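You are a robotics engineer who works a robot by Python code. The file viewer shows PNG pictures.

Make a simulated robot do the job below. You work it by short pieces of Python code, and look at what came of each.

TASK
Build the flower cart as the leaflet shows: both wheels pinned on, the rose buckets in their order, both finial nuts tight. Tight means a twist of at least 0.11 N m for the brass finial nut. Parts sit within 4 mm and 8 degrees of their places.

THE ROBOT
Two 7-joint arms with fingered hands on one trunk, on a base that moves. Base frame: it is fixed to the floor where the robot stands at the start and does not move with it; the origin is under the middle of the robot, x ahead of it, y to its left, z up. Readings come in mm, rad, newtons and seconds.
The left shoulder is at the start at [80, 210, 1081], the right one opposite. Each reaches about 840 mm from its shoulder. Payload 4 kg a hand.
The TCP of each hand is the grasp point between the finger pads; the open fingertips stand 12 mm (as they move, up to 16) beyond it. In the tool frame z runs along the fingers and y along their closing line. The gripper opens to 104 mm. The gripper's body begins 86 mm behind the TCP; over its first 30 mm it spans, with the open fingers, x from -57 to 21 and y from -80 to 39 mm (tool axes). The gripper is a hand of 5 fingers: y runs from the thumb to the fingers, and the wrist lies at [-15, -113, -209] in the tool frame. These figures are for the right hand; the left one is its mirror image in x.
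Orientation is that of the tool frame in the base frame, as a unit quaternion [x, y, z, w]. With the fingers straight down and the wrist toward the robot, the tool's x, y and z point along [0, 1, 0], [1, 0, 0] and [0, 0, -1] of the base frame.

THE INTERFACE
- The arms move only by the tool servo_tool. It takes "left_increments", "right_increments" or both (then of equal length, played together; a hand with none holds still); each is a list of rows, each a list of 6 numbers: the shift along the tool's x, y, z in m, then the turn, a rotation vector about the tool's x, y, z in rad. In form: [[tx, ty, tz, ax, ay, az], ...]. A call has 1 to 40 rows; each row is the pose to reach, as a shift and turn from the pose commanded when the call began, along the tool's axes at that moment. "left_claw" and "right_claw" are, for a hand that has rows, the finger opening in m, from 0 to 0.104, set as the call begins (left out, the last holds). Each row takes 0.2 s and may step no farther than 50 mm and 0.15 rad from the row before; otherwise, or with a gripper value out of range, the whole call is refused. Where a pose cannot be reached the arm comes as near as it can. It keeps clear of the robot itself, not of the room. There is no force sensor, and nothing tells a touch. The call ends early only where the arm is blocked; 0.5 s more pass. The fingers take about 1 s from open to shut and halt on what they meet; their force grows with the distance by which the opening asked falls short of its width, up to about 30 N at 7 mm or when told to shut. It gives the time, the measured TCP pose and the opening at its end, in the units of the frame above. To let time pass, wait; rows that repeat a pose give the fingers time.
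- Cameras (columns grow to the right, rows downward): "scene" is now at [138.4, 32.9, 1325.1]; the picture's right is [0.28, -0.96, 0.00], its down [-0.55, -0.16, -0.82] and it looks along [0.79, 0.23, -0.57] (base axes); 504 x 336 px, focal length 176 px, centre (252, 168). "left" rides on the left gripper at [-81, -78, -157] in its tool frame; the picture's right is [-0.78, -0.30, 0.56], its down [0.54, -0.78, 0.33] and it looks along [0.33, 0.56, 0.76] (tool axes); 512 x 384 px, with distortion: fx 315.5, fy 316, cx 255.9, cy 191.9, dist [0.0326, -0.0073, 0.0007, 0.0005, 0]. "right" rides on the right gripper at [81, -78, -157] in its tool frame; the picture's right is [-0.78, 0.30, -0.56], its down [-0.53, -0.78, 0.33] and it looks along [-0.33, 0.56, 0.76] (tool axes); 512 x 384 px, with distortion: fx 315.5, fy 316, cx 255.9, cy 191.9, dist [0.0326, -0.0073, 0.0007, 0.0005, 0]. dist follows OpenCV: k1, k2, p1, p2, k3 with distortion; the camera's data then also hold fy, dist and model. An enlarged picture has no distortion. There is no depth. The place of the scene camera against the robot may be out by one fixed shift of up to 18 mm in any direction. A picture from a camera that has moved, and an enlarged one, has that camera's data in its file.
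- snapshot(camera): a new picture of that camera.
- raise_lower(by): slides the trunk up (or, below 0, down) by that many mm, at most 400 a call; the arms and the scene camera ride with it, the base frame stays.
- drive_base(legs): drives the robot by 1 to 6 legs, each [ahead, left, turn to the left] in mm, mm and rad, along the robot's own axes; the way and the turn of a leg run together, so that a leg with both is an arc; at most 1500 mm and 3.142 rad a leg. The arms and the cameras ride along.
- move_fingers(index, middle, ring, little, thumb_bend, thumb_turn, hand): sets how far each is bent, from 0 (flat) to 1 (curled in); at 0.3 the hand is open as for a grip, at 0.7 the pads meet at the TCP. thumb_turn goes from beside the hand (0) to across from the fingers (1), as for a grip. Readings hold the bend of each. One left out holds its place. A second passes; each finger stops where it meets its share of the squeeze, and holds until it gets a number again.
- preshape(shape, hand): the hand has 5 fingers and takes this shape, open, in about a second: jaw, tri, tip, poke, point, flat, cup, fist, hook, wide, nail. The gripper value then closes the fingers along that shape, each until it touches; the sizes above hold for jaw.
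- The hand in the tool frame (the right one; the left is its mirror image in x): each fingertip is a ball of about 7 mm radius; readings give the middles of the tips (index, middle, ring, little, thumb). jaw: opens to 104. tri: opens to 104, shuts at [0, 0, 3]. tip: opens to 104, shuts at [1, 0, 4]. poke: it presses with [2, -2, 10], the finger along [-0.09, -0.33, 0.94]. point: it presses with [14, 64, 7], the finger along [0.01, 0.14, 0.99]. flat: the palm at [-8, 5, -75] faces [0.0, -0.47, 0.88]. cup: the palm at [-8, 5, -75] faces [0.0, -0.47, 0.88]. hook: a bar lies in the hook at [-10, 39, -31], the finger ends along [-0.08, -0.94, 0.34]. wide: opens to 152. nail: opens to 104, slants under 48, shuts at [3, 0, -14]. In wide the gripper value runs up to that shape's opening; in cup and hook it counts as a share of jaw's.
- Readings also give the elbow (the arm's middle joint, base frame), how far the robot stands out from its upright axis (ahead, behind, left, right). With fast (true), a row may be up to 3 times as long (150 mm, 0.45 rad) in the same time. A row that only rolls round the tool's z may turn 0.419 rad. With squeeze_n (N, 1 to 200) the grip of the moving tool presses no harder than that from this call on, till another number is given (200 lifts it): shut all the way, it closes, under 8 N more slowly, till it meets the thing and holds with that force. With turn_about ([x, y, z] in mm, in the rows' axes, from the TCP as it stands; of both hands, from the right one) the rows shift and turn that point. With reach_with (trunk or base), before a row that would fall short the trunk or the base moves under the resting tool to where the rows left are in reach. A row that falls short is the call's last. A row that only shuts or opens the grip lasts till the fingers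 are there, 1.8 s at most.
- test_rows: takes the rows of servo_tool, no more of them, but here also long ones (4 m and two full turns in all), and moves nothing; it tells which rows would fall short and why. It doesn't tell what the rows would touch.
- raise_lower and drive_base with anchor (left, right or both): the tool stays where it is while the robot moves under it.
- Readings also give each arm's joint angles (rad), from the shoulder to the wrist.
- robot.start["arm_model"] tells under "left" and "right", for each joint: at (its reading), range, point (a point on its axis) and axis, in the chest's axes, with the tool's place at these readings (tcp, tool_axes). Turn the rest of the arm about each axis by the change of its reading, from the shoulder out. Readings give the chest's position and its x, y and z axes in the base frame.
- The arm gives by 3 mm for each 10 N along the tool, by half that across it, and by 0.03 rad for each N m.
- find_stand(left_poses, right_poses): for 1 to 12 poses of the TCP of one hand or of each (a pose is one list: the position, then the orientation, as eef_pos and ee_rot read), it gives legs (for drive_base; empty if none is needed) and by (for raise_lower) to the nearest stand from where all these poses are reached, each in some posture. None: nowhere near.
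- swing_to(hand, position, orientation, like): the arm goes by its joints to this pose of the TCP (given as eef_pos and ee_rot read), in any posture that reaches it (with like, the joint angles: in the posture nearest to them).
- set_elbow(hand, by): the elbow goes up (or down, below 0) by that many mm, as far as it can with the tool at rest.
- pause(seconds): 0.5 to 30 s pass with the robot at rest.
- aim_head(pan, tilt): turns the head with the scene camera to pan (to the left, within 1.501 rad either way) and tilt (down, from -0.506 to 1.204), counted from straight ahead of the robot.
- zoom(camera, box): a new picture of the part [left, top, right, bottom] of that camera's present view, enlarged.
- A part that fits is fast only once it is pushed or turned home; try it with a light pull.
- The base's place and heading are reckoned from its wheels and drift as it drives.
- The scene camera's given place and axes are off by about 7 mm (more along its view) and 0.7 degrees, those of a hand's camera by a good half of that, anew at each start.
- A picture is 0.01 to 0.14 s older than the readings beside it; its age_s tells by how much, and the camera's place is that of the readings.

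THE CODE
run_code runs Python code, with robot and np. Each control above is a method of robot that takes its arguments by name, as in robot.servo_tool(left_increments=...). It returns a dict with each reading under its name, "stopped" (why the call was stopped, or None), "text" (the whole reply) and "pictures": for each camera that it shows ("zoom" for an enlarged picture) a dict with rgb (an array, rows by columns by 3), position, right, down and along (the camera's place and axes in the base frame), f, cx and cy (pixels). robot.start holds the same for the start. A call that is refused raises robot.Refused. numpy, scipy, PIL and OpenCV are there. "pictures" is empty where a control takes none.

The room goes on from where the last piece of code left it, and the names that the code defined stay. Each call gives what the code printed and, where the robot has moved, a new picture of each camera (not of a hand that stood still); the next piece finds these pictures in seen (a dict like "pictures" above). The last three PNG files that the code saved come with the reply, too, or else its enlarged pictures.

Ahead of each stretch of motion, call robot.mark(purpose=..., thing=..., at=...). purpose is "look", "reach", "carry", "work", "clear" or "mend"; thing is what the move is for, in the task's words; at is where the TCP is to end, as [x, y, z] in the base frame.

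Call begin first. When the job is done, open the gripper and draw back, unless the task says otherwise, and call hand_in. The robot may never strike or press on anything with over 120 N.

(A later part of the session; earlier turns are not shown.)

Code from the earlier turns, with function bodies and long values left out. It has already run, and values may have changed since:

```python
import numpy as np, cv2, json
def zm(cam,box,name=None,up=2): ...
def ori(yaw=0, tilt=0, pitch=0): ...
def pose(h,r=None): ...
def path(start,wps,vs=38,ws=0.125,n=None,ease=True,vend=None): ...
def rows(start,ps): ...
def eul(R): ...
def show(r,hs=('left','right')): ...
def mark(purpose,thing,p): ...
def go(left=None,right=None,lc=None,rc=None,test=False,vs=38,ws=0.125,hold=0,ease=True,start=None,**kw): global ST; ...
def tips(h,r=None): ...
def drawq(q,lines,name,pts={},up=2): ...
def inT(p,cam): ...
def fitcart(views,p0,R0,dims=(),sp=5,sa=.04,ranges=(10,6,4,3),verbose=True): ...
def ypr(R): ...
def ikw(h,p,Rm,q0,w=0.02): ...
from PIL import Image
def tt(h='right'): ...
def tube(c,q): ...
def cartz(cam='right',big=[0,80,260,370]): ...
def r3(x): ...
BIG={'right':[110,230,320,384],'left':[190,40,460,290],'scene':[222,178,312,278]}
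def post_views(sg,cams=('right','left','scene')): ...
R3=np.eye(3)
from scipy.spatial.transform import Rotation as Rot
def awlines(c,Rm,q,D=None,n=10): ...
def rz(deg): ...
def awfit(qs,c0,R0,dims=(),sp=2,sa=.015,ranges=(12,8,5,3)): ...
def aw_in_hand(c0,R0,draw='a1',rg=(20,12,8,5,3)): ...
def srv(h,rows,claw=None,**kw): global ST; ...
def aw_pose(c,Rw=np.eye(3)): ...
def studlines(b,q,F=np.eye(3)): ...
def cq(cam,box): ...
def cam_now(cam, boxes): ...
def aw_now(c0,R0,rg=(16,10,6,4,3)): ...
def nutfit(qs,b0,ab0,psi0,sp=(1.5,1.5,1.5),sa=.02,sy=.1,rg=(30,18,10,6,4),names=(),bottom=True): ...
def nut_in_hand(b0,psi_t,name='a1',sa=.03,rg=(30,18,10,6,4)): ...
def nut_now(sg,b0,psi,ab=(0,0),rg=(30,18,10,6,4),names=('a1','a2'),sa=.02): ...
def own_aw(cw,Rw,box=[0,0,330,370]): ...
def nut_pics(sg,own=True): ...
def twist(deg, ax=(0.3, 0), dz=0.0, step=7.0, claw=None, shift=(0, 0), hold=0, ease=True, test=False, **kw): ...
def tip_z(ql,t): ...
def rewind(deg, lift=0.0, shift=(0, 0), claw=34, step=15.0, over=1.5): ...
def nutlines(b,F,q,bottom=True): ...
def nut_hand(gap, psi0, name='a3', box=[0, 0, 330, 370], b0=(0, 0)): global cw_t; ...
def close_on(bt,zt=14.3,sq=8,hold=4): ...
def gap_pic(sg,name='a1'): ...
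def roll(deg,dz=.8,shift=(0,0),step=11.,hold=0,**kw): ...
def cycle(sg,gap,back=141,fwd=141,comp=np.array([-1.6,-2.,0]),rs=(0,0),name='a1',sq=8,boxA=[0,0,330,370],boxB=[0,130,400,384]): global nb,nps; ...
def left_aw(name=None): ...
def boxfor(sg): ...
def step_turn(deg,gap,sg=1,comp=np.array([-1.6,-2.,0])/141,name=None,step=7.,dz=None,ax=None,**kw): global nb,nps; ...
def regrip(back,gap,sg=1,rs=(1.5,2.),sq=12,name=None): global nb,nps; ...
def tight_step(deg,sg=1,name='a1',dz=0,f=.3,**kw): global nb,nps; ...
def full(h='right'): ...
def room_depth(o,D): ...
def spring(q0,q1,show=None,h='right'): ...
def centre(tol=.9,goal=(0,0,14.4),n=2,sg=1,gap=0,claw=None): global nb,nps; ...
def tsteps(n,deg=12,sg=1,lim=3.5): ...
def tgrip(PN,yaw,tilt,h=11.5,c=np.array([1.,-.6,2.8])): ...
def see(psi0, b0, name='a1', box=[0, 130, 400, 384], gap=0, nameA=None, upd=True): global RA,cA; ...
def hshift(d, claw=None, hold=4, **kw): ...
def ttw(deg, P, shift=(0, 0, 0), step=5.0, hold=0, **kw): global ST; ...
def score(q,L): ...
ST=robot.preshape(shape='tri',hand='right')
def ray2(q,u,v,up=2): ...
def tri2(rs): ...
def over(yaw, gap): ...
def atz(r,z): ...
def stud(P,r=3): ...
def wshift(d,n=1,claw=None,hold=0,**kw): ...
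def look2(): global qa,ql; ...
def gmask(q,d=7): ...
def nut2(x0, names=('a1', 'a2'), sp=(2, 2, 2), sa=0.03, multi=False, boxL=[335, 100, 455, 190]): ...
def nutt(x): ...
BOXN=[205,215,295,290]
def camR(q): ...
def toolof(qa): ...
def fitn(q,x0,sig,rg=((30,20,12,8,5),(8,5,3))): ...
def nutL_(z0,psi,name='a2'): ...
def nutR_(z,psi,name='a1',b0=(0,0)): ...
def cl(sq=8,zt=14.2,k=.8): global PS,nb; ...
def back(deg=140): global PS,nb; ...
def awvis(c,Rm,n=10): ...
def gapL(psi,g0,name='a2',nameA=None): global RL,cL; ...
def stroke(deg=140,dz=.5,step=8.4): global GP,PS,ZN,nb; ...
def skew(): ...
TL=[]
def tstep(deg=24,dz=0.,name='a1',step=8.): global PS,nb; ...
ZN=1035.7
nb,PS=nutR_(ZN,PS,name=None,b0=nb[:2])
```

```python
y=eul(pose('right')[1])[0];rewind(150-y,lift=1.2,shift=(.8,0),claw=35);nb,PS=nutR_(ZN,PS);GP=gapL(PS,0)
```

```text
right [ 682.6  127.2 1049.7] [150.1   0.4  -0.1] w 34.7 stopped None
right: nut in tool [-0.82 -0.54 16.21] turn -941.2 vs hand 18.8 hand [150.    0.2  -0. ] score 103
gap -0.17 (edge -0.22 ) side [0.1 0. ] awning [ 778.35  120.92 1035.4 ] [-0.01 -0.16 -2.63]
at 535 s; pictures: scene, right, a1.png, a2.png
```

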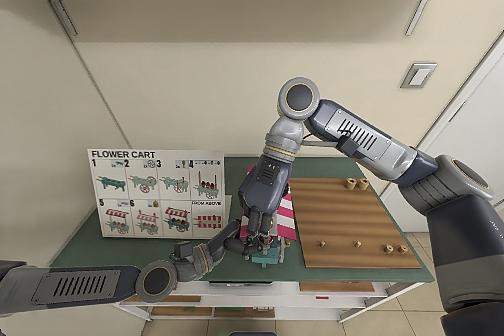

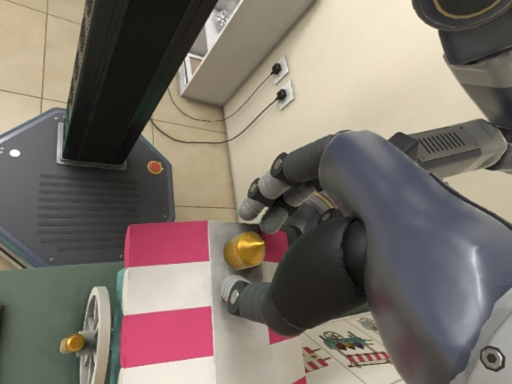

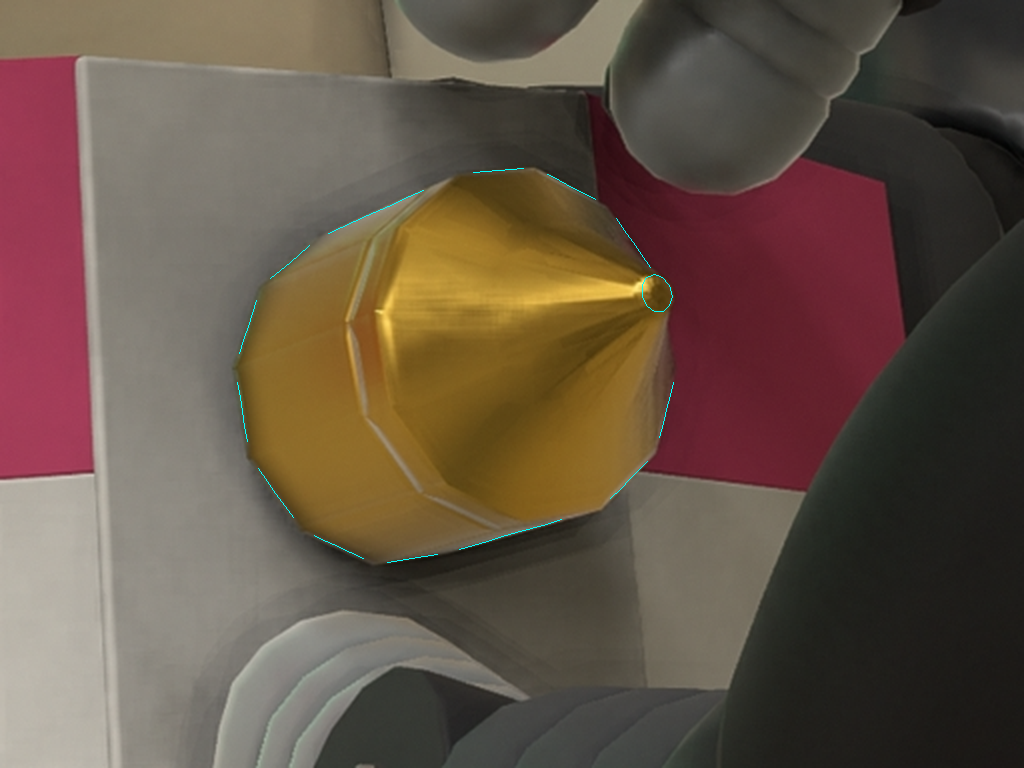

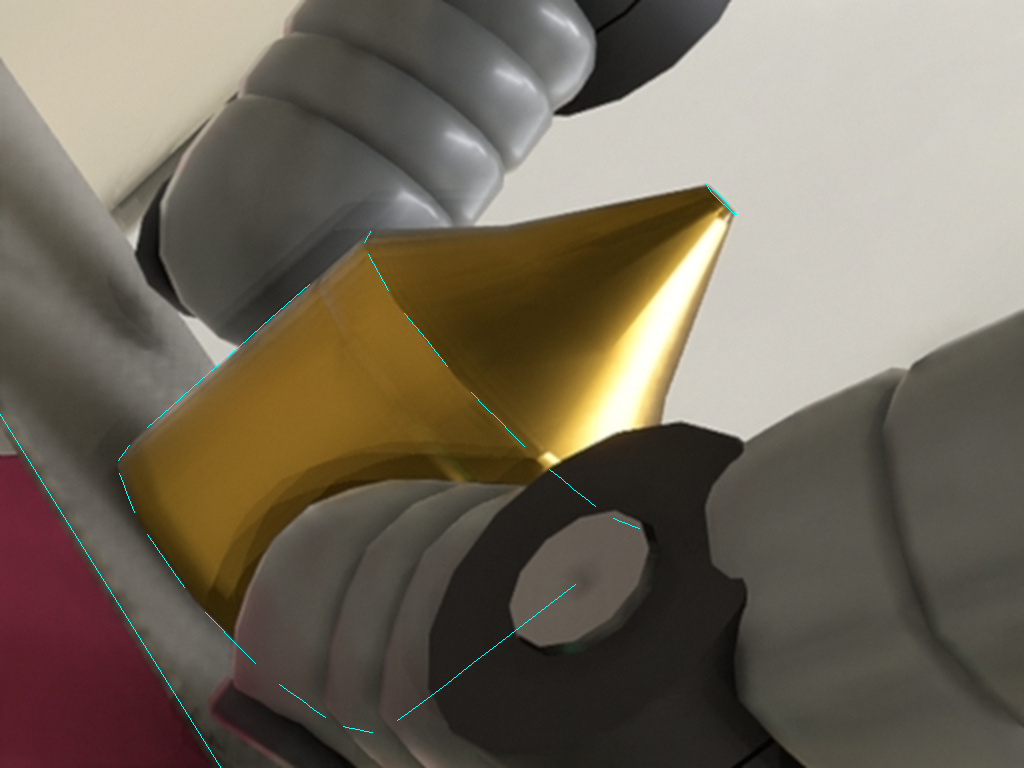

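```python
srv('right',[[0,-.4,1.3,0,0,0]]*4,claw=0,squeeze_n=16);print(tt());nb,PS=nutR_(ZN,PS,name=None,b0=nb[:2]);TL.append(('grip16',PS,skew()))
for k in range(4):
    if abs(nb[0])>2.6:break
    a=tstep(16,.0,name='a%d'%(k%3+1))
    if k and a<3:break
GP=gapL(PS,0,name=None)
```

```text
right [ 683.8  129.  1050.2] [149.9   0.3  -0. ] w 15.1 stopped None
[[9.2, 14.4, 4.7], [-9.3, 11.6, 4.2], [0.2, -18.6, 2.8]]
right: nut in tool [ 0.45  0.07 14.51] turn -941.3 vs hand 18.8 hand [149.9   0.2   0.1] score 102
right [ 685.   127.6 1048.9] [133.9   0.   -0. ] w 13.7 stopped None
right: nut in tool [ 1.67 -0.34 13.22] turn -941.3 vs hand 4.8 hand [133.9   0.    0. ] score 93
ADV 0.0 of 16 skew 1.1 [[8.9, 13.5, 3.0], [-9.6, 7.9, 2.6], [-1.4, -13.4, 1.8]]
right [ 685.5  126.4 1048.9] [117.9   0.   -0.1] w 11.2 stopped None
right: nut in tool [ 1.78 -0.44 13.23] turn -949.2 vs hand 12.9 hand [118.   -0.1  -0. ] score 84
ADV 7.8 of 16 skew 3.5 [[10.2, 12.7, 3.5], [-9.6, 7.9, 2.6], [-3.2, -13.8, 2.1]]
right [ 685.9  126.6 1048.9] [102.1   0.1  -0.2] w 10.7 stopped None
right: nut in tool [ 2.07 -0.46 13.24] turn -970.2 vs hand 7.6 hand [102.3  -0.1   0.1] score 92
ADV 21.0 of 16 skew 0.6 [[8.2, 12.8, 3.8], [-9.2, 7.3, 2.7], [-1.1, -14.1, 2.4]]
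right [ 684.9  125.6 1050.2] [86.7 -0.4 -0.3] w 10.6 stopped None
right: nut in tool [ 1.49  0.03 14.52] turn -984.6 vs hand 8.8 hand [86.6 -0.4 -0.1] score 94
ADV 14.4 of 16 skew -0.1 [[8.2, 12.8, 3.8], [-10.6, 6.6, 2.5], [-1.1, -14.1, 2.4]]
gap -1.44 (edge 0.33 ) side [-0.6 -0.3] awning [ 768.64  109.04 1032.99] [  3.15   2.73 -14.7 ]
at 540 s; pictures: scene, right, a2.png, a3.png, a1.png
```

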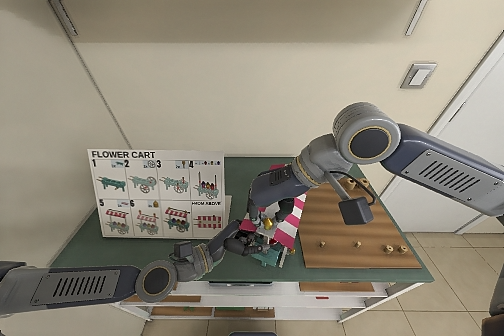

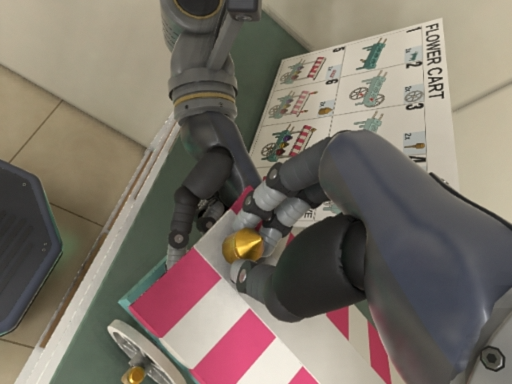

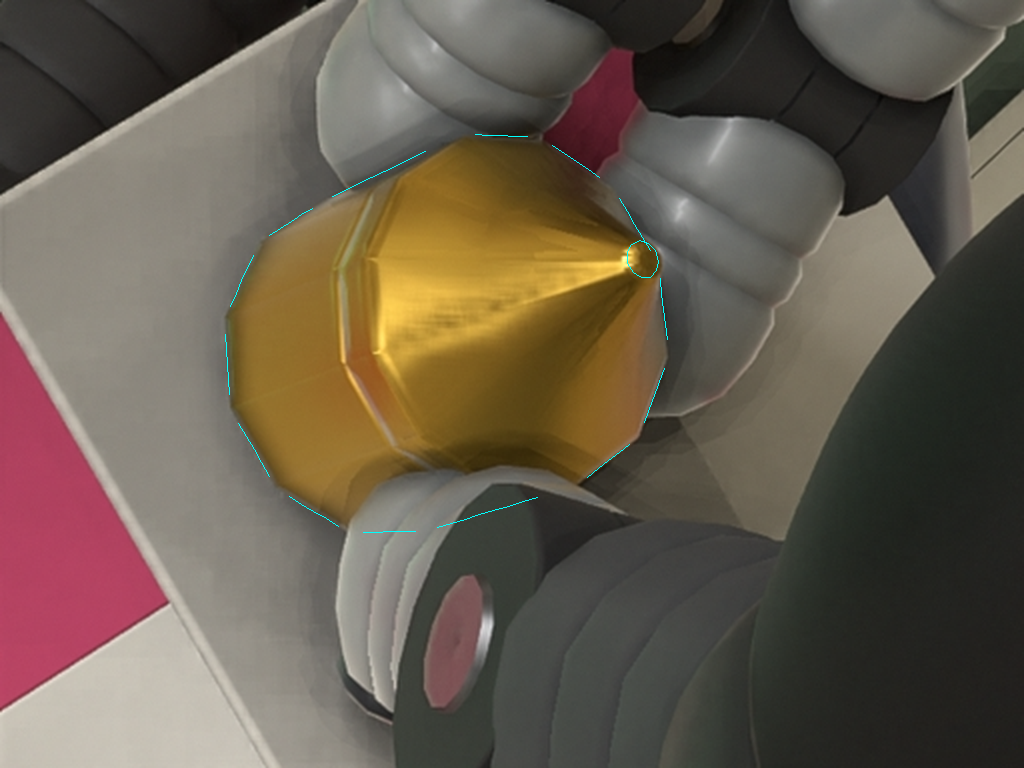

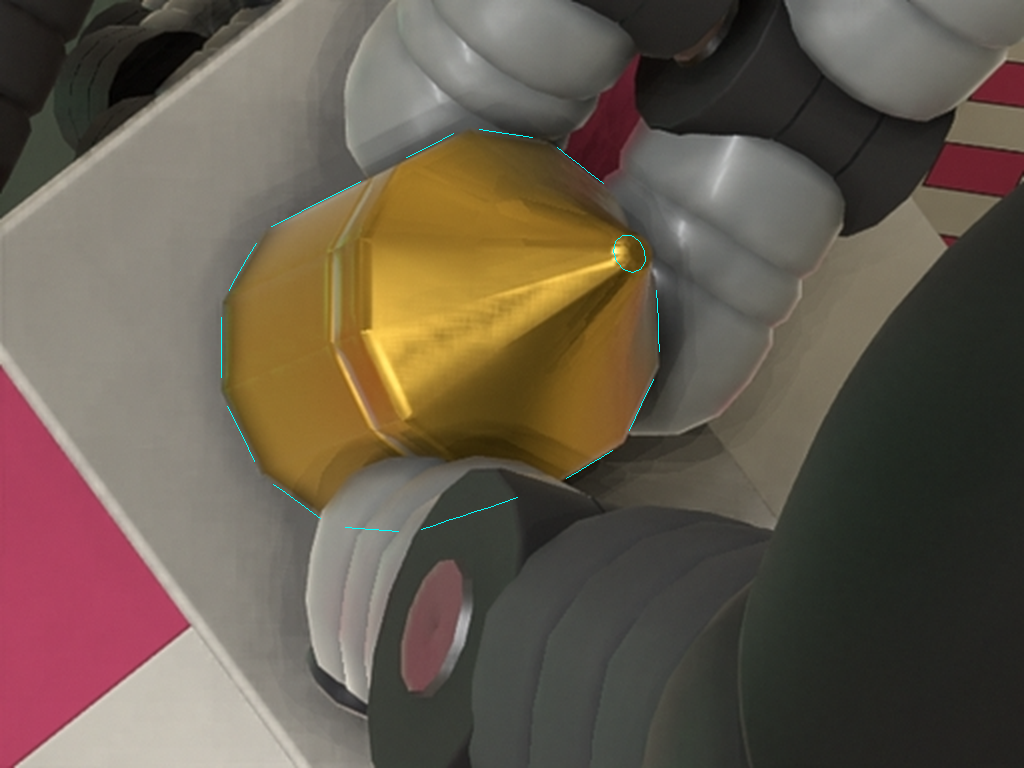

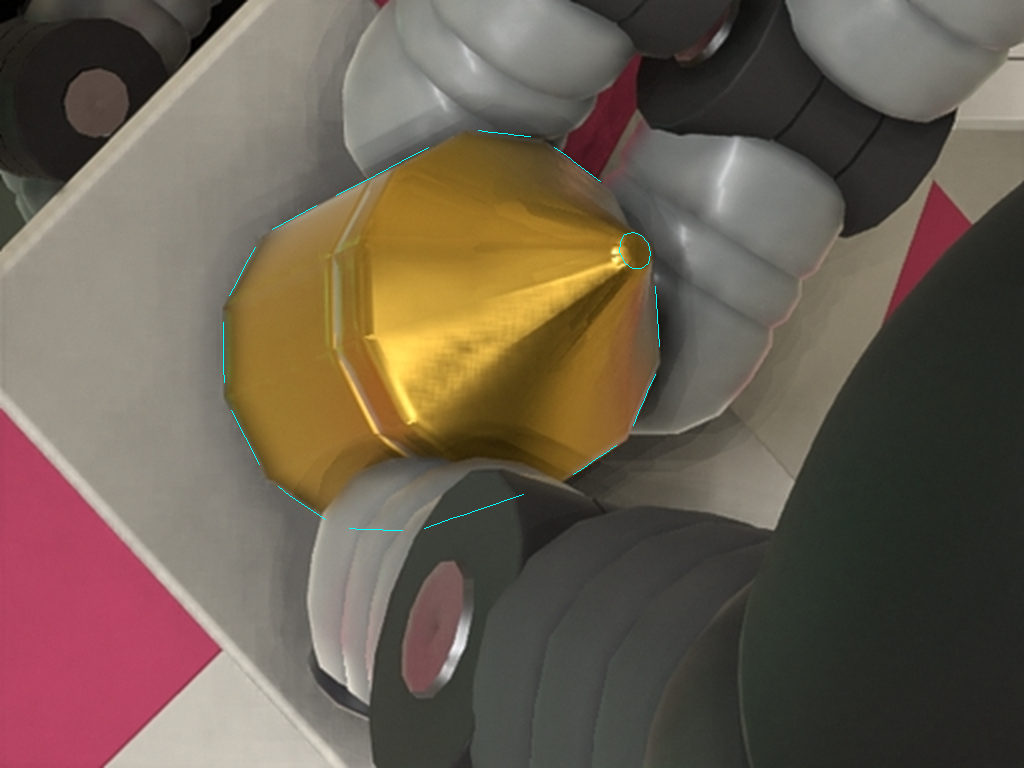

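```python
s=robot.snapshot(camera='left');Image.fromarray(s['pictures']['left']['rgb']).resize((1024,768),Image.LANCZOS).save('a1.png')
qs=inT(zm('scene',[205,165,355,275],'a2'),'scene')
qr=inT(zm('right',[60,180,360,384],'a3'),'right')
print(pose('left')[0],eul(pose('left')[1]),tt('left'),ST['left_grip_width'])
```

```text
[684.61 127.44 955.2 ] [ -4.1  -75.02   0.05] [[-1.2, 8.7, 4.8], [8.4, -2.2, -59.4], [-0.5, -12.6, 2.4]] 4.8
at 540 s; pictures: a1.png, a2.png, a3.png
```

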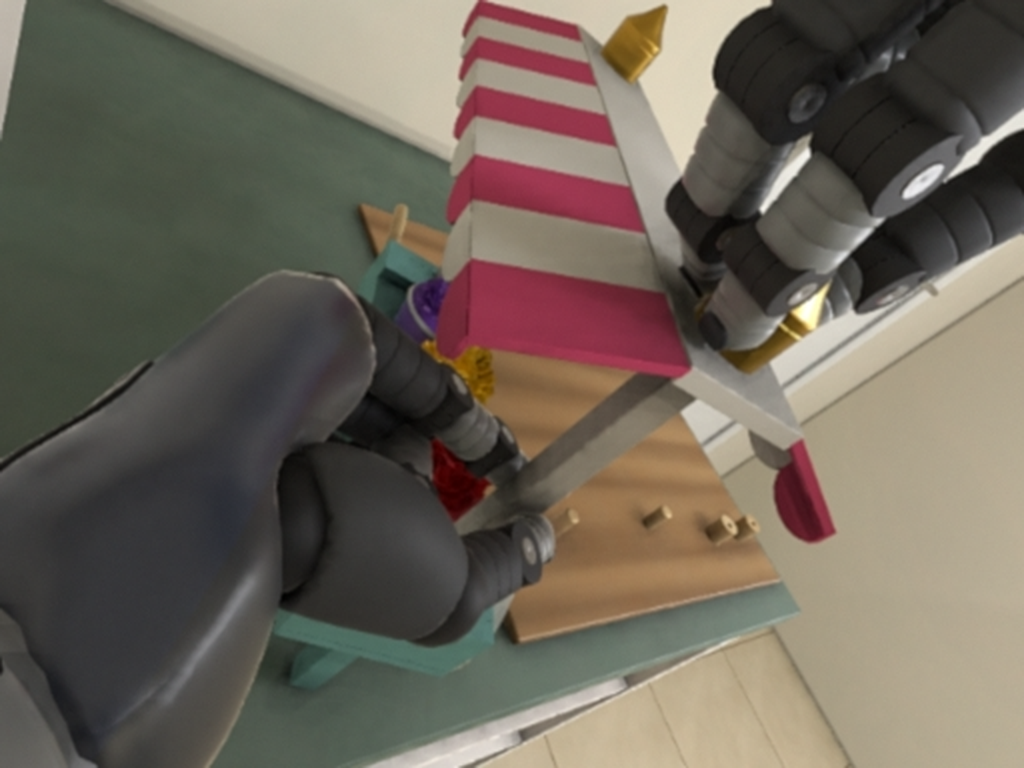

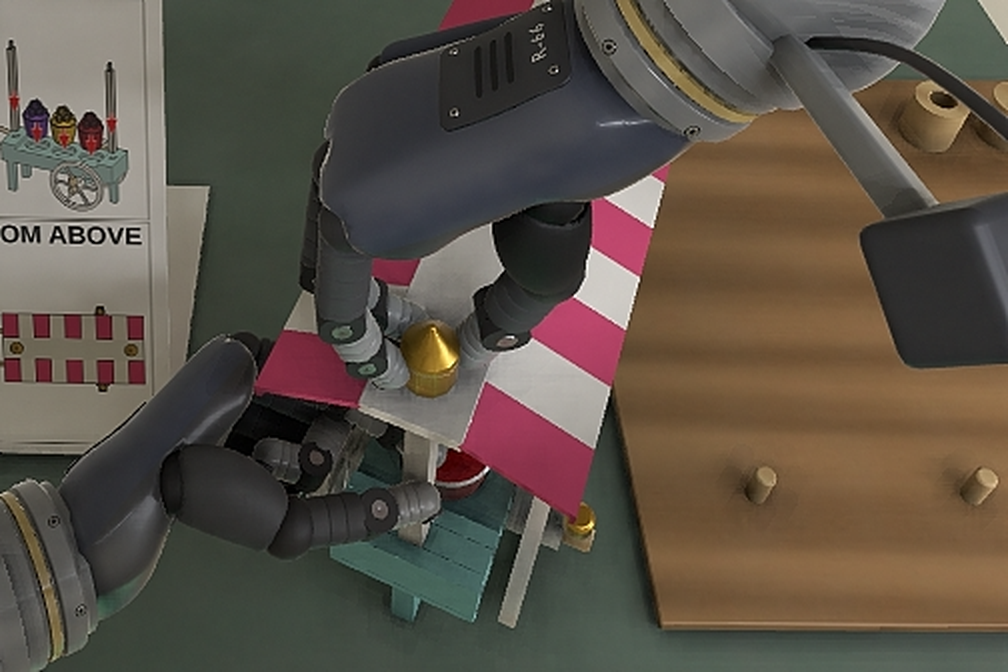

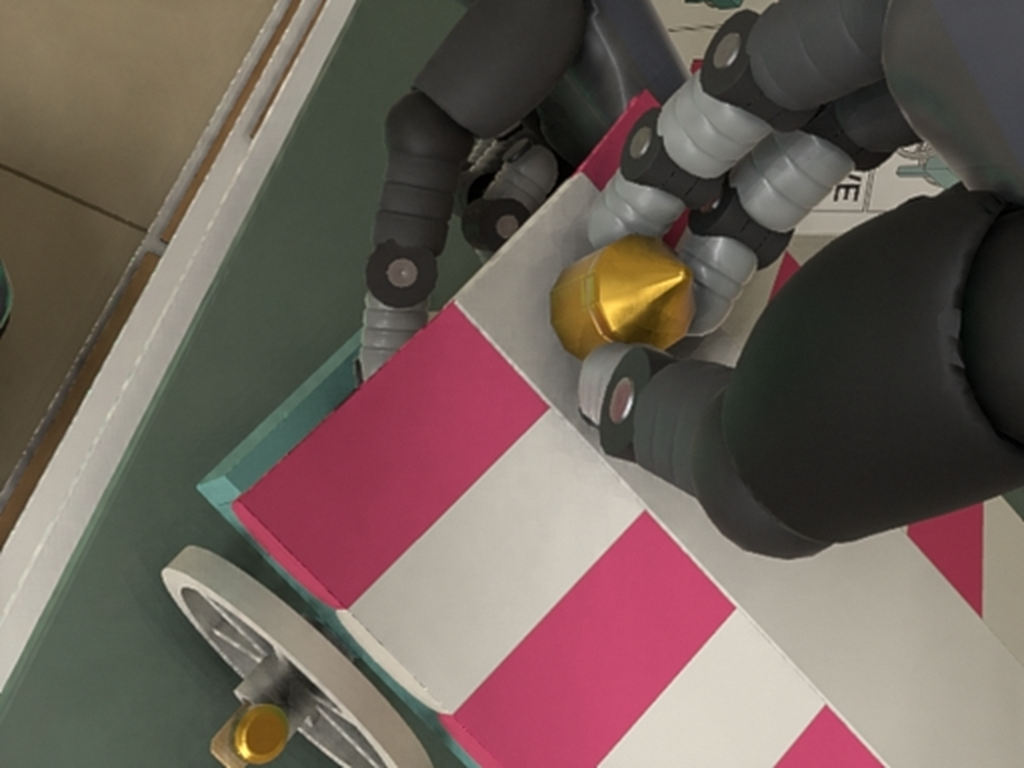

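```python
qa=inT(zm('right',BOXN),'right');pt,Rt=toolof(qa);ynow=eul(Rt)[0]
def edge_yaw(p1,p2,yaw):
    A=atz(ray2(qa,*p1),1035.7);B=atz(ray2(qa,*p2),1035.7);d=B-A;return np.degrees(np.arctan2(d[1],d[0]))-ynow+yaw
for nm,p1,p2,yw,ps in (('step2',(0,313),(165,601),118.,-949.2),('step3',(0,363),(190,626),102.3,-970.2),('step4',(0,408),(221,650),86.6,-984.6)):
    e=edge_yaw(p1,p2,yw);print(nm,'awning yaw',round(e,1),'nut vs awning',round(ps-e,1))
print('before: ',-941.2+2.63,' first contact',-912.8+2.53)
ya=edge_yaw((0,408),(221,650),86.6);Ra=rz(180+ya);ca=pt+Rt@nb-Ra@[93.4,0,0]
c,Rm,_=awfit([qr],ca,Ra,sp=3,sa=.01,ranges=(24,14,8,5,3));print(c,np.degrees(Rot.from_matrix(Rm@rz(180).T).as_rotvec()));drawq(qr,awlines(c,Rm,qr),'a1');cA,RA=c,Rm
print(BIG)
```

```text
step2 awning yaw -4.2 nut vs awning -945.0
step3 awning yaw -13.4 nut vs awning -956.8
step4 awning yaw -22.2 nut vs awning -962.4
before:  -938.57  first contact -910.27
edges 158 inliers 119 med 0.34
[ 768.69   91.2  1039.01] [ -0.51  -1.18 -22.15]
{'right': [110, 230, 320, 384], 'left': [200, 125, 400, 355], 'scene': [222, 178, 312, 278]}
at 540 s; pictures: a1.png
```

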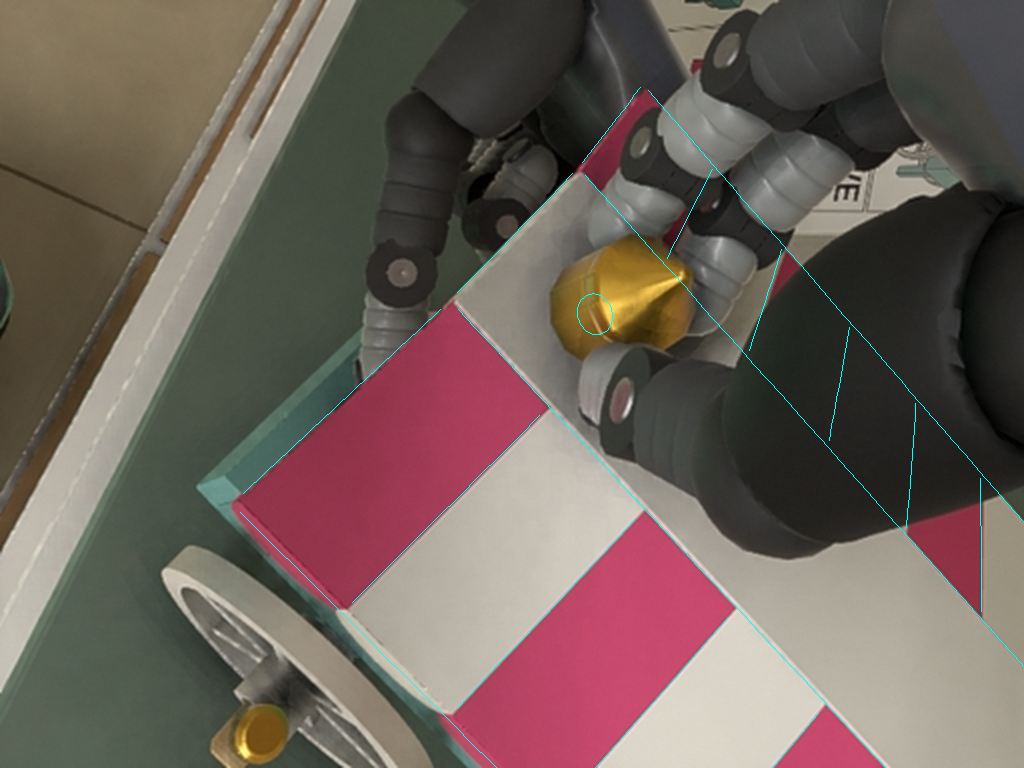

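```python
mark('mend','flower cart',pose('right')[0])
srv('left',[[0]*6],claw=0,squeeze_n=4)
def awR(dy=0,name='a2',box=[60,180,360,384]):
    global cA,RA
    q=inT(zm('right',box),'right');best=None;F=cA+RA@[93.4,0,0]
    for d in ((0,) if dy==0 else np.linspace(0,dy,5)):
        R0=rz(d)@RA;c,Rm,_=awfit([q],F-R0@[93.4,0,0],R0,sp=3,sa=.02,ranges=(24,14,8,5,3));sc=score(q,awlines(c,Rm,q))
        if best is None or sc>best[0]:best=(sc,c,Rm)
    sc,cA,RA=best
    if name:drawq(q,awlines(cA,RA,q),name)
    ay=np.degrees(np.arctan2(-RA[1,0],-RA[0,0]));print('awning',cA,'yaw',round(ay,1),'lean',(RA[:2,2]*57.3).round(1),'nut vs awning',round(PS-ay,1));return ay
twist(-24,ax=np.clip(nb[:2],-1.5,1.5),step=5);print(tt())
nb,PS=nutR_(ZN,PS+14,b0=nb[:2]);AY=awR(20)
```

```text
left [685.  127.5 955.3] [ -4.1 -75.    0.1] w 5.8 stopped None
right [ 685.4  128.7 1050.2] [110.    0.2  -0.2] w 10.3 stopped None
[[7.5, 14.9, 4.3], [-10.5, 5.0, 2.2], [6.0, -14.2, 2.5]]
right: nut in tool [ 4.13  1.56 14.51] turn -960.4 vs hand 9.7 hand [109.9   0.1   0. ] score 90
edges 166 inliers 130 med 0.28
edges 166 inliers 131 med 0.3
edges 75 inliers 34 med 1.18
edges 71 inliers 39 med 0.87
edges 78 inliers 37 med 1.13
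awning [ 761.64   82.63 1036.74] yaw -29.4 lean [-1.4 -1.1] nut vs awning -931.0
at 543 s; pictures: scene, right, a1.png, a2.png
```

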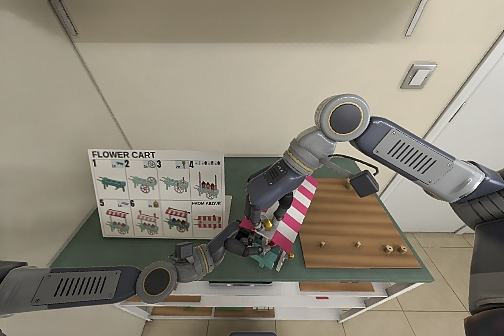

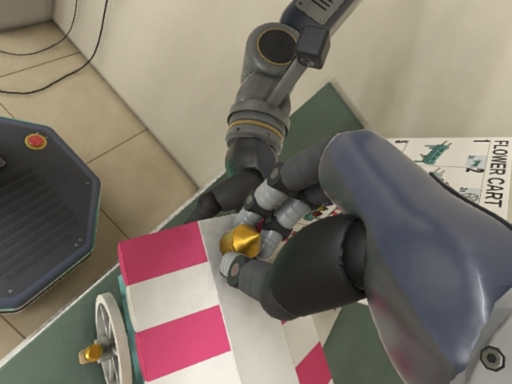

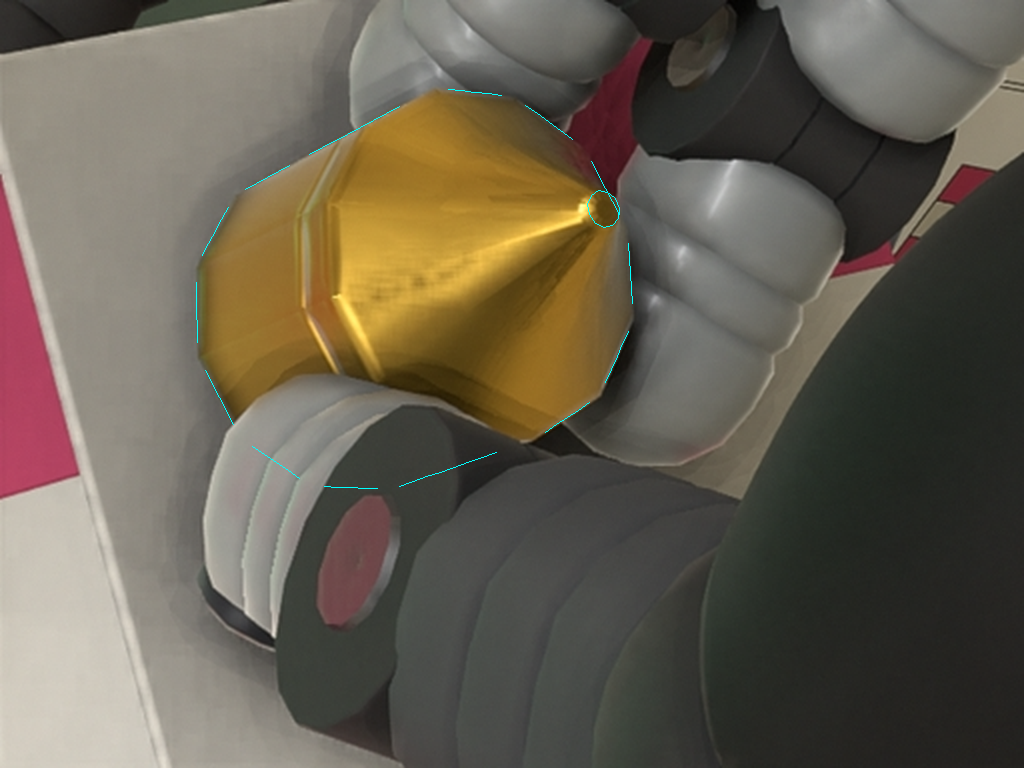

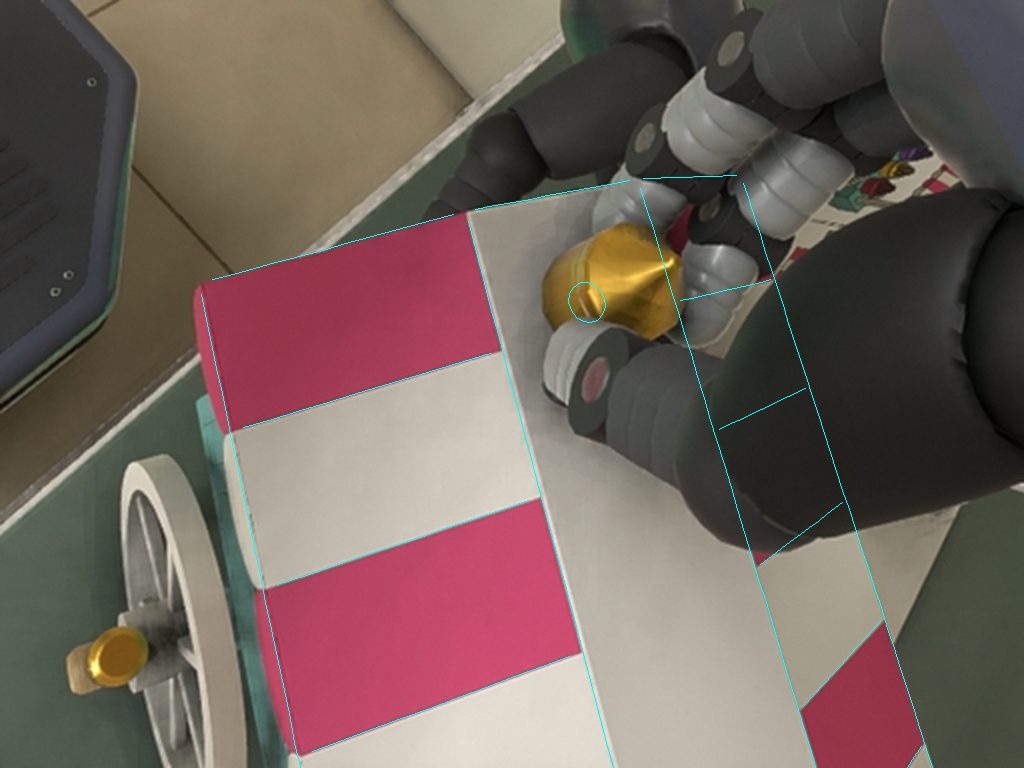

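```python
PS-=30
for k in ['CD','CART','DC','D0','Dc']:
    if k in globals():print(k,globals()[k])
FP=np.array([684.5,126.5,0])
def side(yaw,out=0,z=880,ty=None,tilt=55,xc=188):
    p=FP+rz(yaw)@np.array([xc,-(40+10+out),z]);return p,ori(yaw*.5 if ty is None else ty,tilt)
pp,RR=pose('right')
W=[(pp+[0,0,40],RR,20),((735,-30,1085),ori(55,25)),side(-29.4,55,935),side(-29.4,14),side(-15),side(0)]
t=go(right=W,test=True)
q0=np.array(ST['right_joint angles'])
for w in W:q0=ikw('right',w[0],w[1],q0)
```

```text
CD {'Lh': np.float64(107.19709933658866), 'Lb': np.float64(79.25514186996924), 'Wh': 35.0, 'deck': np.float64(-8.020475098374513), 'bot': np.float64(-35.718610662192674), 'ax': np.float64(-45.17743574084339), 'az': np.float64(-47.22268157156922), 'ar': np.float64(6.035447756792766), 'ae': np.float64(75.91845546420265), 'hole': np.float64(21.43288990334416), 'pitch': np.float64(52.214810556689685), 'sock': np.float64(5.958052565941881), 'sx': np.float64(93.39644308639315), 'bh': np.float64(9.072404566388013), 'bz': np.float64(-56.48624007445454), 'ph': 67.1}
32 rows: every row is in reach
right fingertips at the last pose, as now bent (base frame): [[784.0, 425.0, 885.0], [779.0, 410.0, 871.0], [796.0, 348.0, 897.0], [799.0, 338.0, 890.0], [758.0, 412.0, 883.0]]
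right q [ 0.58  1.65 -1.1   1.74  2.13 -1.5  -0.61] e 0.0 0.0 elb [ 667. -235. 1173.] wr [ 739.   28. 1300.]
right q [ 1.16  1.55 -1.15  1.69  2.19 -1.49 -0.16] e 0.0 0.0 elb [ 529. -340. 1146.] wr [ 753. -181. 1268.]
right q [ 1.78  0.78 -1.62  2.02  1.31 -0.85  0.64] e 0.0 0.0 elb [ 363. -264.  948.] wr [ 641. -203. 1043.]
right q [ 1.73  0.65 -1.76  1.91  1.14 -0.73  0.62] e 0.0 0.0 elb [ 377. -239.  923.] wr [ 661. -167.  988.]
right q [ 1.36  0.7  -1.59  1.77  1.17 -0.69  0.65] e 0.0 0.0 elb [ 447. -253.  931.] wr [ 717. -134.  988.]
right q [ 1.11  0.77 -1.5   1.64  1.28 -0.67  0.59] e 0.0 0.0 elb [ 501. -252.  943.] wr [ 759. -103.  988.]
at 543 s; pictures: scene
```

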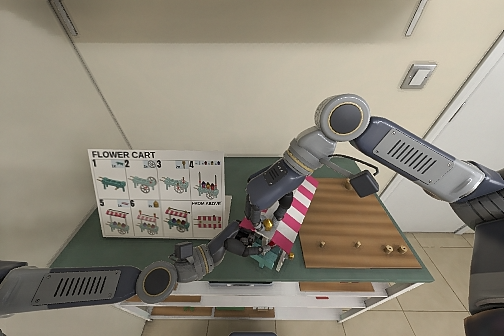

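```python
def side(yaw,out=0,z=880,ty=None,tilt=55,xc=178):
    p=FP+rz(yaw)@np.array([xc,-(49+out),z]);return p,ori(yaw*.5 if ty is None else ty,tilt)
mark('mend','flower cart',side(-29.4,0)[0])
srv('right',[[0]*6,[1.5,0,-1,0,0,0]],claw=38)
pp,RR=pose('right')
go(right=[(pp+[0,0,40],RR,20),((735,-30,1085),ori(55,25)),side(-29.4,55,935)])
qs=inT(zm('scene',[215,165,335,275],'a1'),'scene')
F=FP+[0,0,1035.5];R0=rz(180-29.4);c,Rm,_=awfit([qs],F-R0@[93.4,0,0],R0,sp=4,sa=.03,ranges=(24,14,8,5,3));print('awning',c,np.degrees(Rot.from_matrix(Rm@rz(180).T).as_rotvec()));drawq(qs,awlines(c,Rm,qs),'a1');cA,RA=c,Rm
print(R3)
```

```text
right [ 682.9  126.8 1051.3] [109.8   0.1  -0.6] w 38.5 stopped None
26 rows
right [788.4 -50.  933.6] [-14.7  55.1  -0.4] w 38.4 q [ 1.76  1.05 -1.79  2.05  1.4  -0.58  0.74] elb [ 356. -312. 1013.]
  err [-0.1  1.4 -1.4] [0.16 0.18 0.26]
edges 456 inliers 403 med 0.23
awning [ 766.42   87.89 1035.6 ] [ -0.78   0.26 -30.36]
[[1. 0. 0.]
 [0. 1. 0.]
 [0. 0. 1.]]
at 551 s; pictures: scene, right, a1.png
```

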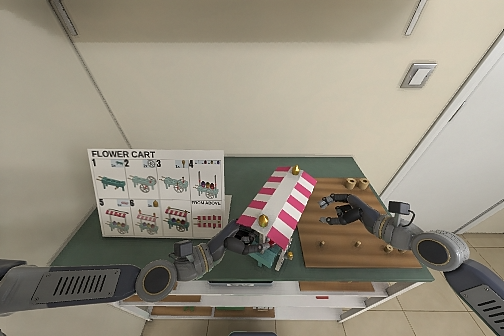

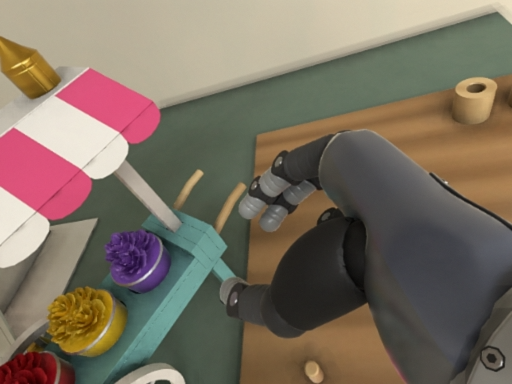

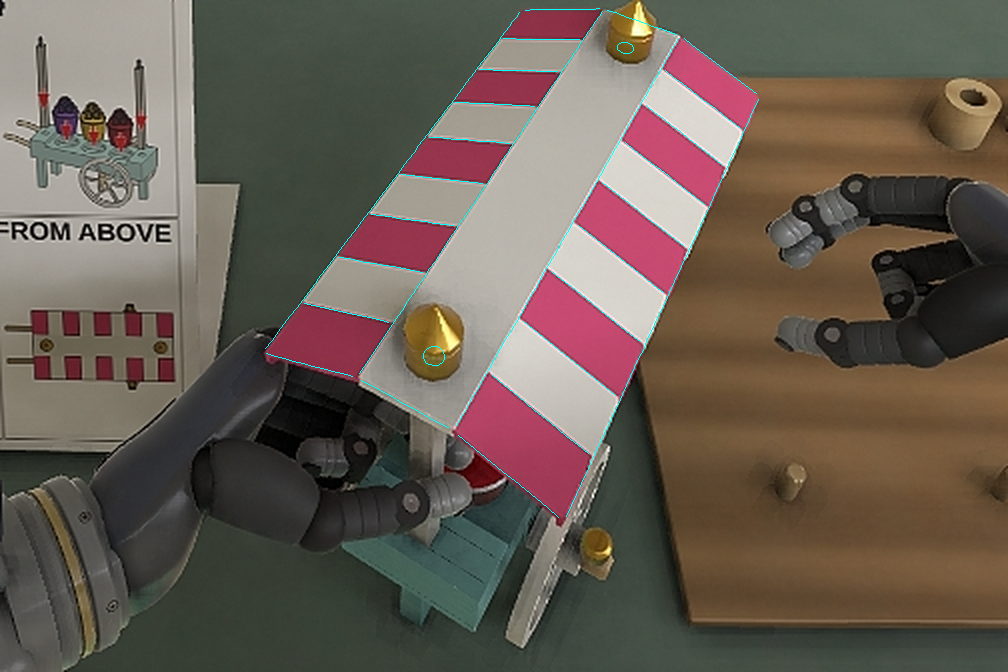

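```python
q=inT(zm('right',[0,170,280,384]),'right')
cB,RB,_D,cv=fitcart([q],cA-[0,0,141],rz(-30.4),sp=5,sa=.03,ranges=(20,12,8,5,3));print(cB,ypr(RB));drawq(q,cv(q),'a1')
print('front socket',cB+RB@[-93.4,0,0],'back',cB+RB@[93.4,0,0])
_=zm('left',[170,170,330,290],'a2');_=zm('scene',[235,222,295,262],'a3');print(tt('left'),ST['left_grip_width'])
```

```text
edges 267 inliers 218 med 0.28
[764.67  84.77 895.57] [-30.74  -0.17  -0.22]
front socket [684.39 132.51 895.29] back [844.94  37.03 895.84]
[[-1.1, 5.6, 4.7], [8.5, -3.2, -53.0], [-0.2, -11.9, 2.8]] 6.0
at 551 s; pictures: a1.png, a2.png, a3.png
```

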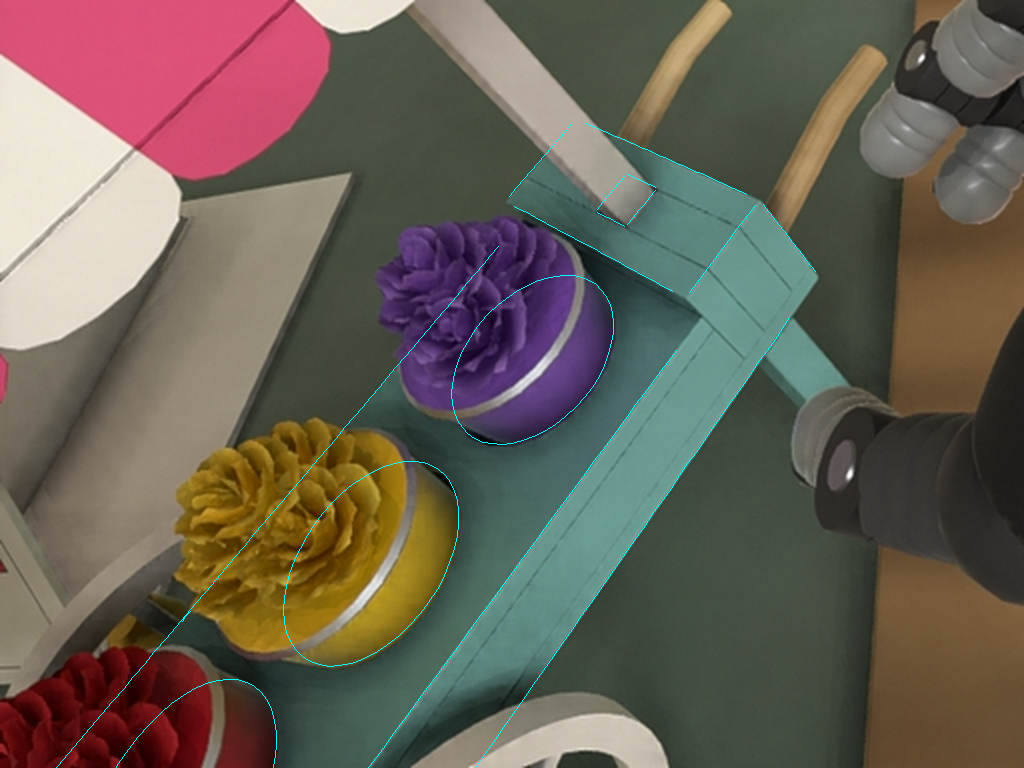

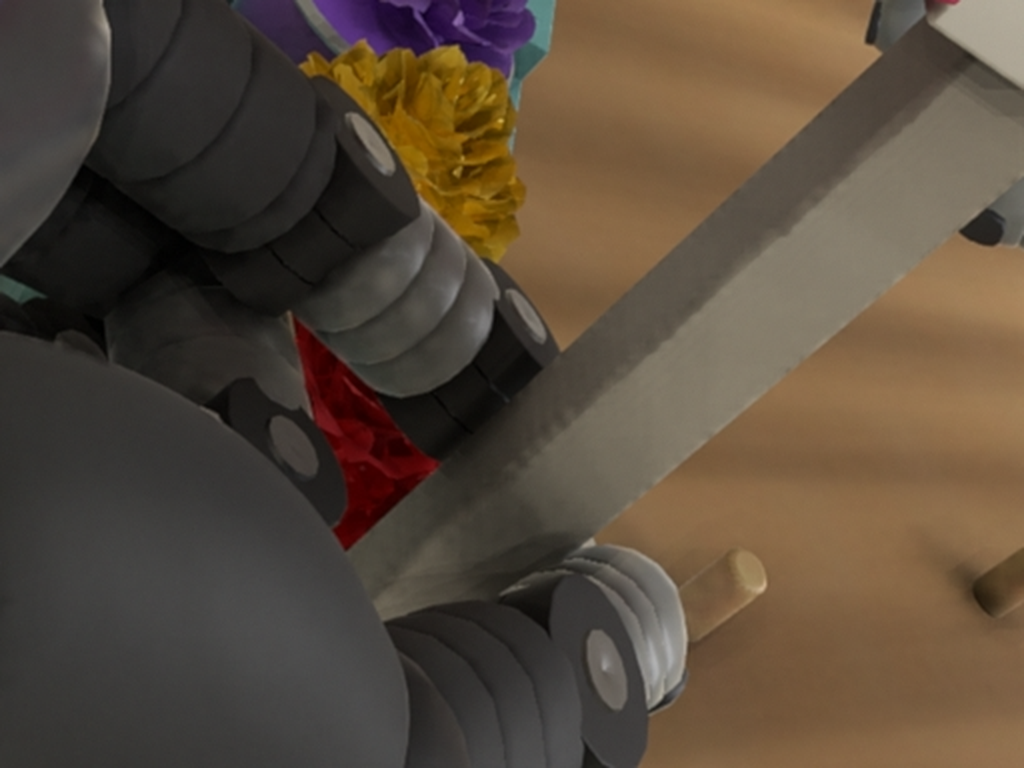

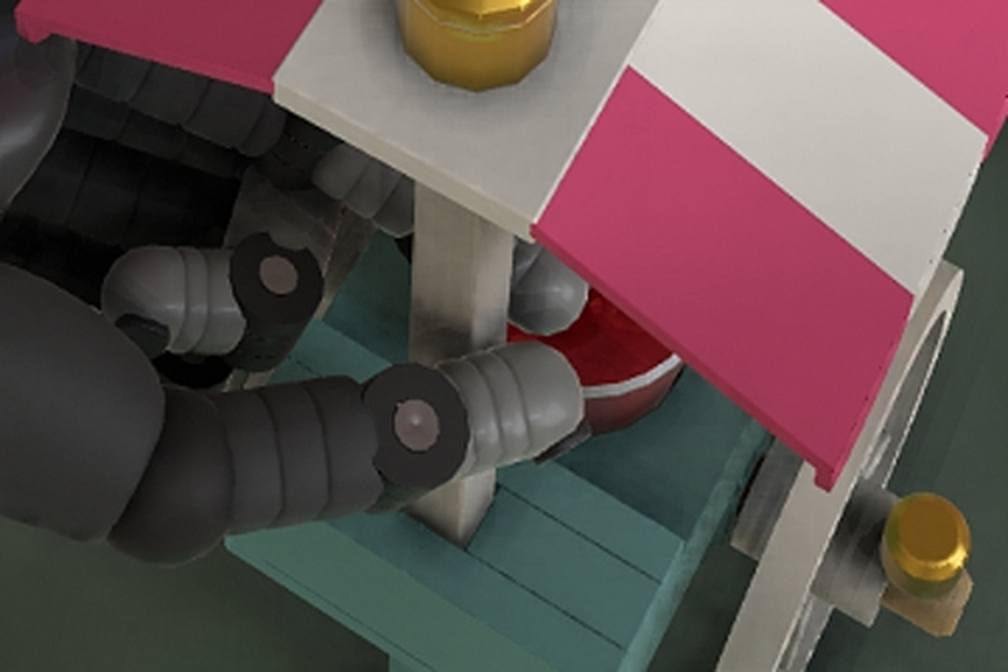

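```python
AXc=(cB+RB@[-45.2,0,0])*[1,1,0];print(AXc)
def side(yaw,out=0,z=880,tilt=55,xc=128):
    return AXc+rz(yaw)@np.array([xc,-(49+out),z]),ori(yaw*.5,tilt)
pl,Rl=pose('left');BK=AXc+[138.6,0,1035.5]
WL1=[(pl,Rl),(pl-Rl[:,2]*105-[0,0,8],Rl,22)]
WL2=[((715,262,1075),ori(-28,-52)),((800,190,1130),ori(-68,-18)),(BK+[0,0,72],ori(-90))]
t=go(left=WL1+WL2+[(BK+[0,0,14],ori(-90)),(BK+[0,0,14],ori(-135))],test=True)
q0=np.array(ST['left_joint angles'])
for w in WL1+WL2+[(BK+[0,0,14],ori(y)) for y in (-90,-110,-130)]:q0=ikw('left',w[0],w[1],q0)
WR=[side(-30.7,12),side(-20),side(-10),side(0)]
t=go(right=WR,test=True);print([w[0].round() for w in WR])
```

```text
[725.82 107.87   0.  ]
39 rows: every row is in reach
left fingertips at the last pose, as now bent (base frame): [[751.0, 435.0, 1045.0], [762.0, 441.0, 1102.0], [779.0, 437.0, 1110.0], [790.0, 434.0, 1116.0], [758.0, 451.0, 1047.0]]
left q [ 1.05  1.28 -2.3   2.19  2.14  0.41  0.26] e 0.0 0.0 elb [ 544.  622. 1088.] wr [585. 339. 995.]
left q [ 1.09  1.8  -2.54  2.18  1.42  0.72  1.22] e 0.0 0.0 elb [ 533.  624. 1246.] wr [ 591.  440. 1014.]
left q [ 1.26  2.16 -1.89  1.95  0.22  0.74  2.56] e 0.1 0.0 elb [ 467.  601. 1334.] wr [ 697.  469. 1192.]
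left q [ 0.61  2.16 -1.72  1.33 -0.36  1.18  2.6 ] e 0.0 0.0 elb [ 603.  521. 1332.] wr [ 831.  325. 1324.]
left q [ 0.2   2.04 -1.8   0.99 -0.56  1.23  2.24] e 0.0 0.0 elb [ 670.  436. 1302.] wr [ 879.  221. 1317.]
left q [ 0.22  1.96 -1.84  1.08 -0.6   1.1   2.22] e 0.0 0.0 elb [ 679.  444. 1279.] wr [ 879.  221. 1259.]
left q [ 0.1   1.87 -1.79  0.83 -0.59  1.41  1.87] e 0.0 0.0 elb [ 696.  413. 1253.] wr [ 917.  209. 1259.]
left q [-0.08  1.81 -1.8   0.51 -0.61  1.73  1.52] e 0.0 0.0 elb [ 706.  361. 1236.] wr [ 949.  185. 1259.]
6 rows: every row is in reach
right fingertips at the last pose, as now bent (base frame): [[784.0, 408.0, 886.0], [788.0, 399.0, 871.0], [781.0, 332.0, 892.0], [783.0, 321.0, 886.0], [738.0, 382.0, 879.0]]
[array([805., -10., 880.]), array([829.,  18., 880.]), array([843.,  37., 880.]), array([854.,  59., 880.])]
at 551 s; pictures: scene
```

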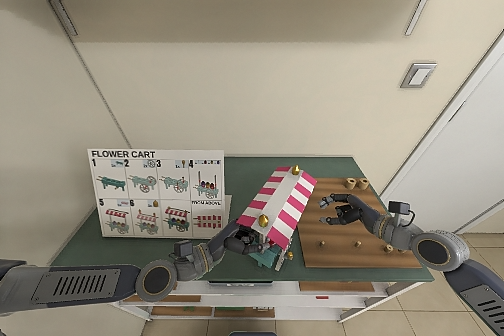

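```python
pp,RR=pose('right')
a=rows(pose('left'),[pose('left')]*2+path(pose('left'),WL1[1:],22));n=len(a)
b=rows(pose('right'),path(pose('right'),[side(-30.7,12)],n=n))
ST=robot.servo_tool(left_increments=a,right_increments=b,left_claw=.032,right_claw=0.);show(ST,['left','right']);print(tt(),tt('left'))
q=inT(zm('right',[0,150,300,384]),'right')
cB,RB,_D,cv=fitcart([q],cB,RB,sp=5,sa=.03,ranges=(20,12,8,5,3));print(cB,ypr(RB));drawq(q,cv(q),'a1');print((tips('right')-cB)@RB)
```

```text
left [692.9 228.8 972.7] [ -3.8 -75.    0. ] w 34.8 q [ 1.76  1.01 -2.06  2.18  1.97 -0.46  0.23] elb [ 343.  611. 1004.]
right [804.1  -9.9 879.1] [-15.1  55.2   0.4] w 0.1 q [ 1.7   0.86 -1.92  1.97  1.07 -0.51  0.87] elb [ 378. -286.  970.]
[[7.9, 1.8, 3.8], [-8.5, 1.1, 2.4], [1.0, -4.3, 1.4]] [[-0.3, 23.1, 4.5], [8.8, -3.1, -47.2], [-0.8, -24.6, 3.3]]
edges 241 inliers 178 med 0.44
[765.16  85.52 897.4 ] [-30.8    0.67   0.48]
[[  82.2   -54.28  -12.55]
 [  84.51  -64.69  -25.11]
 [  92.13 -123.39   -4.63]
 [  94.62 -135.61   -7.81]
 [  77.95  -61.63  -16.86]]
at 553 s; pictures: scene, right, left, a1.png
```

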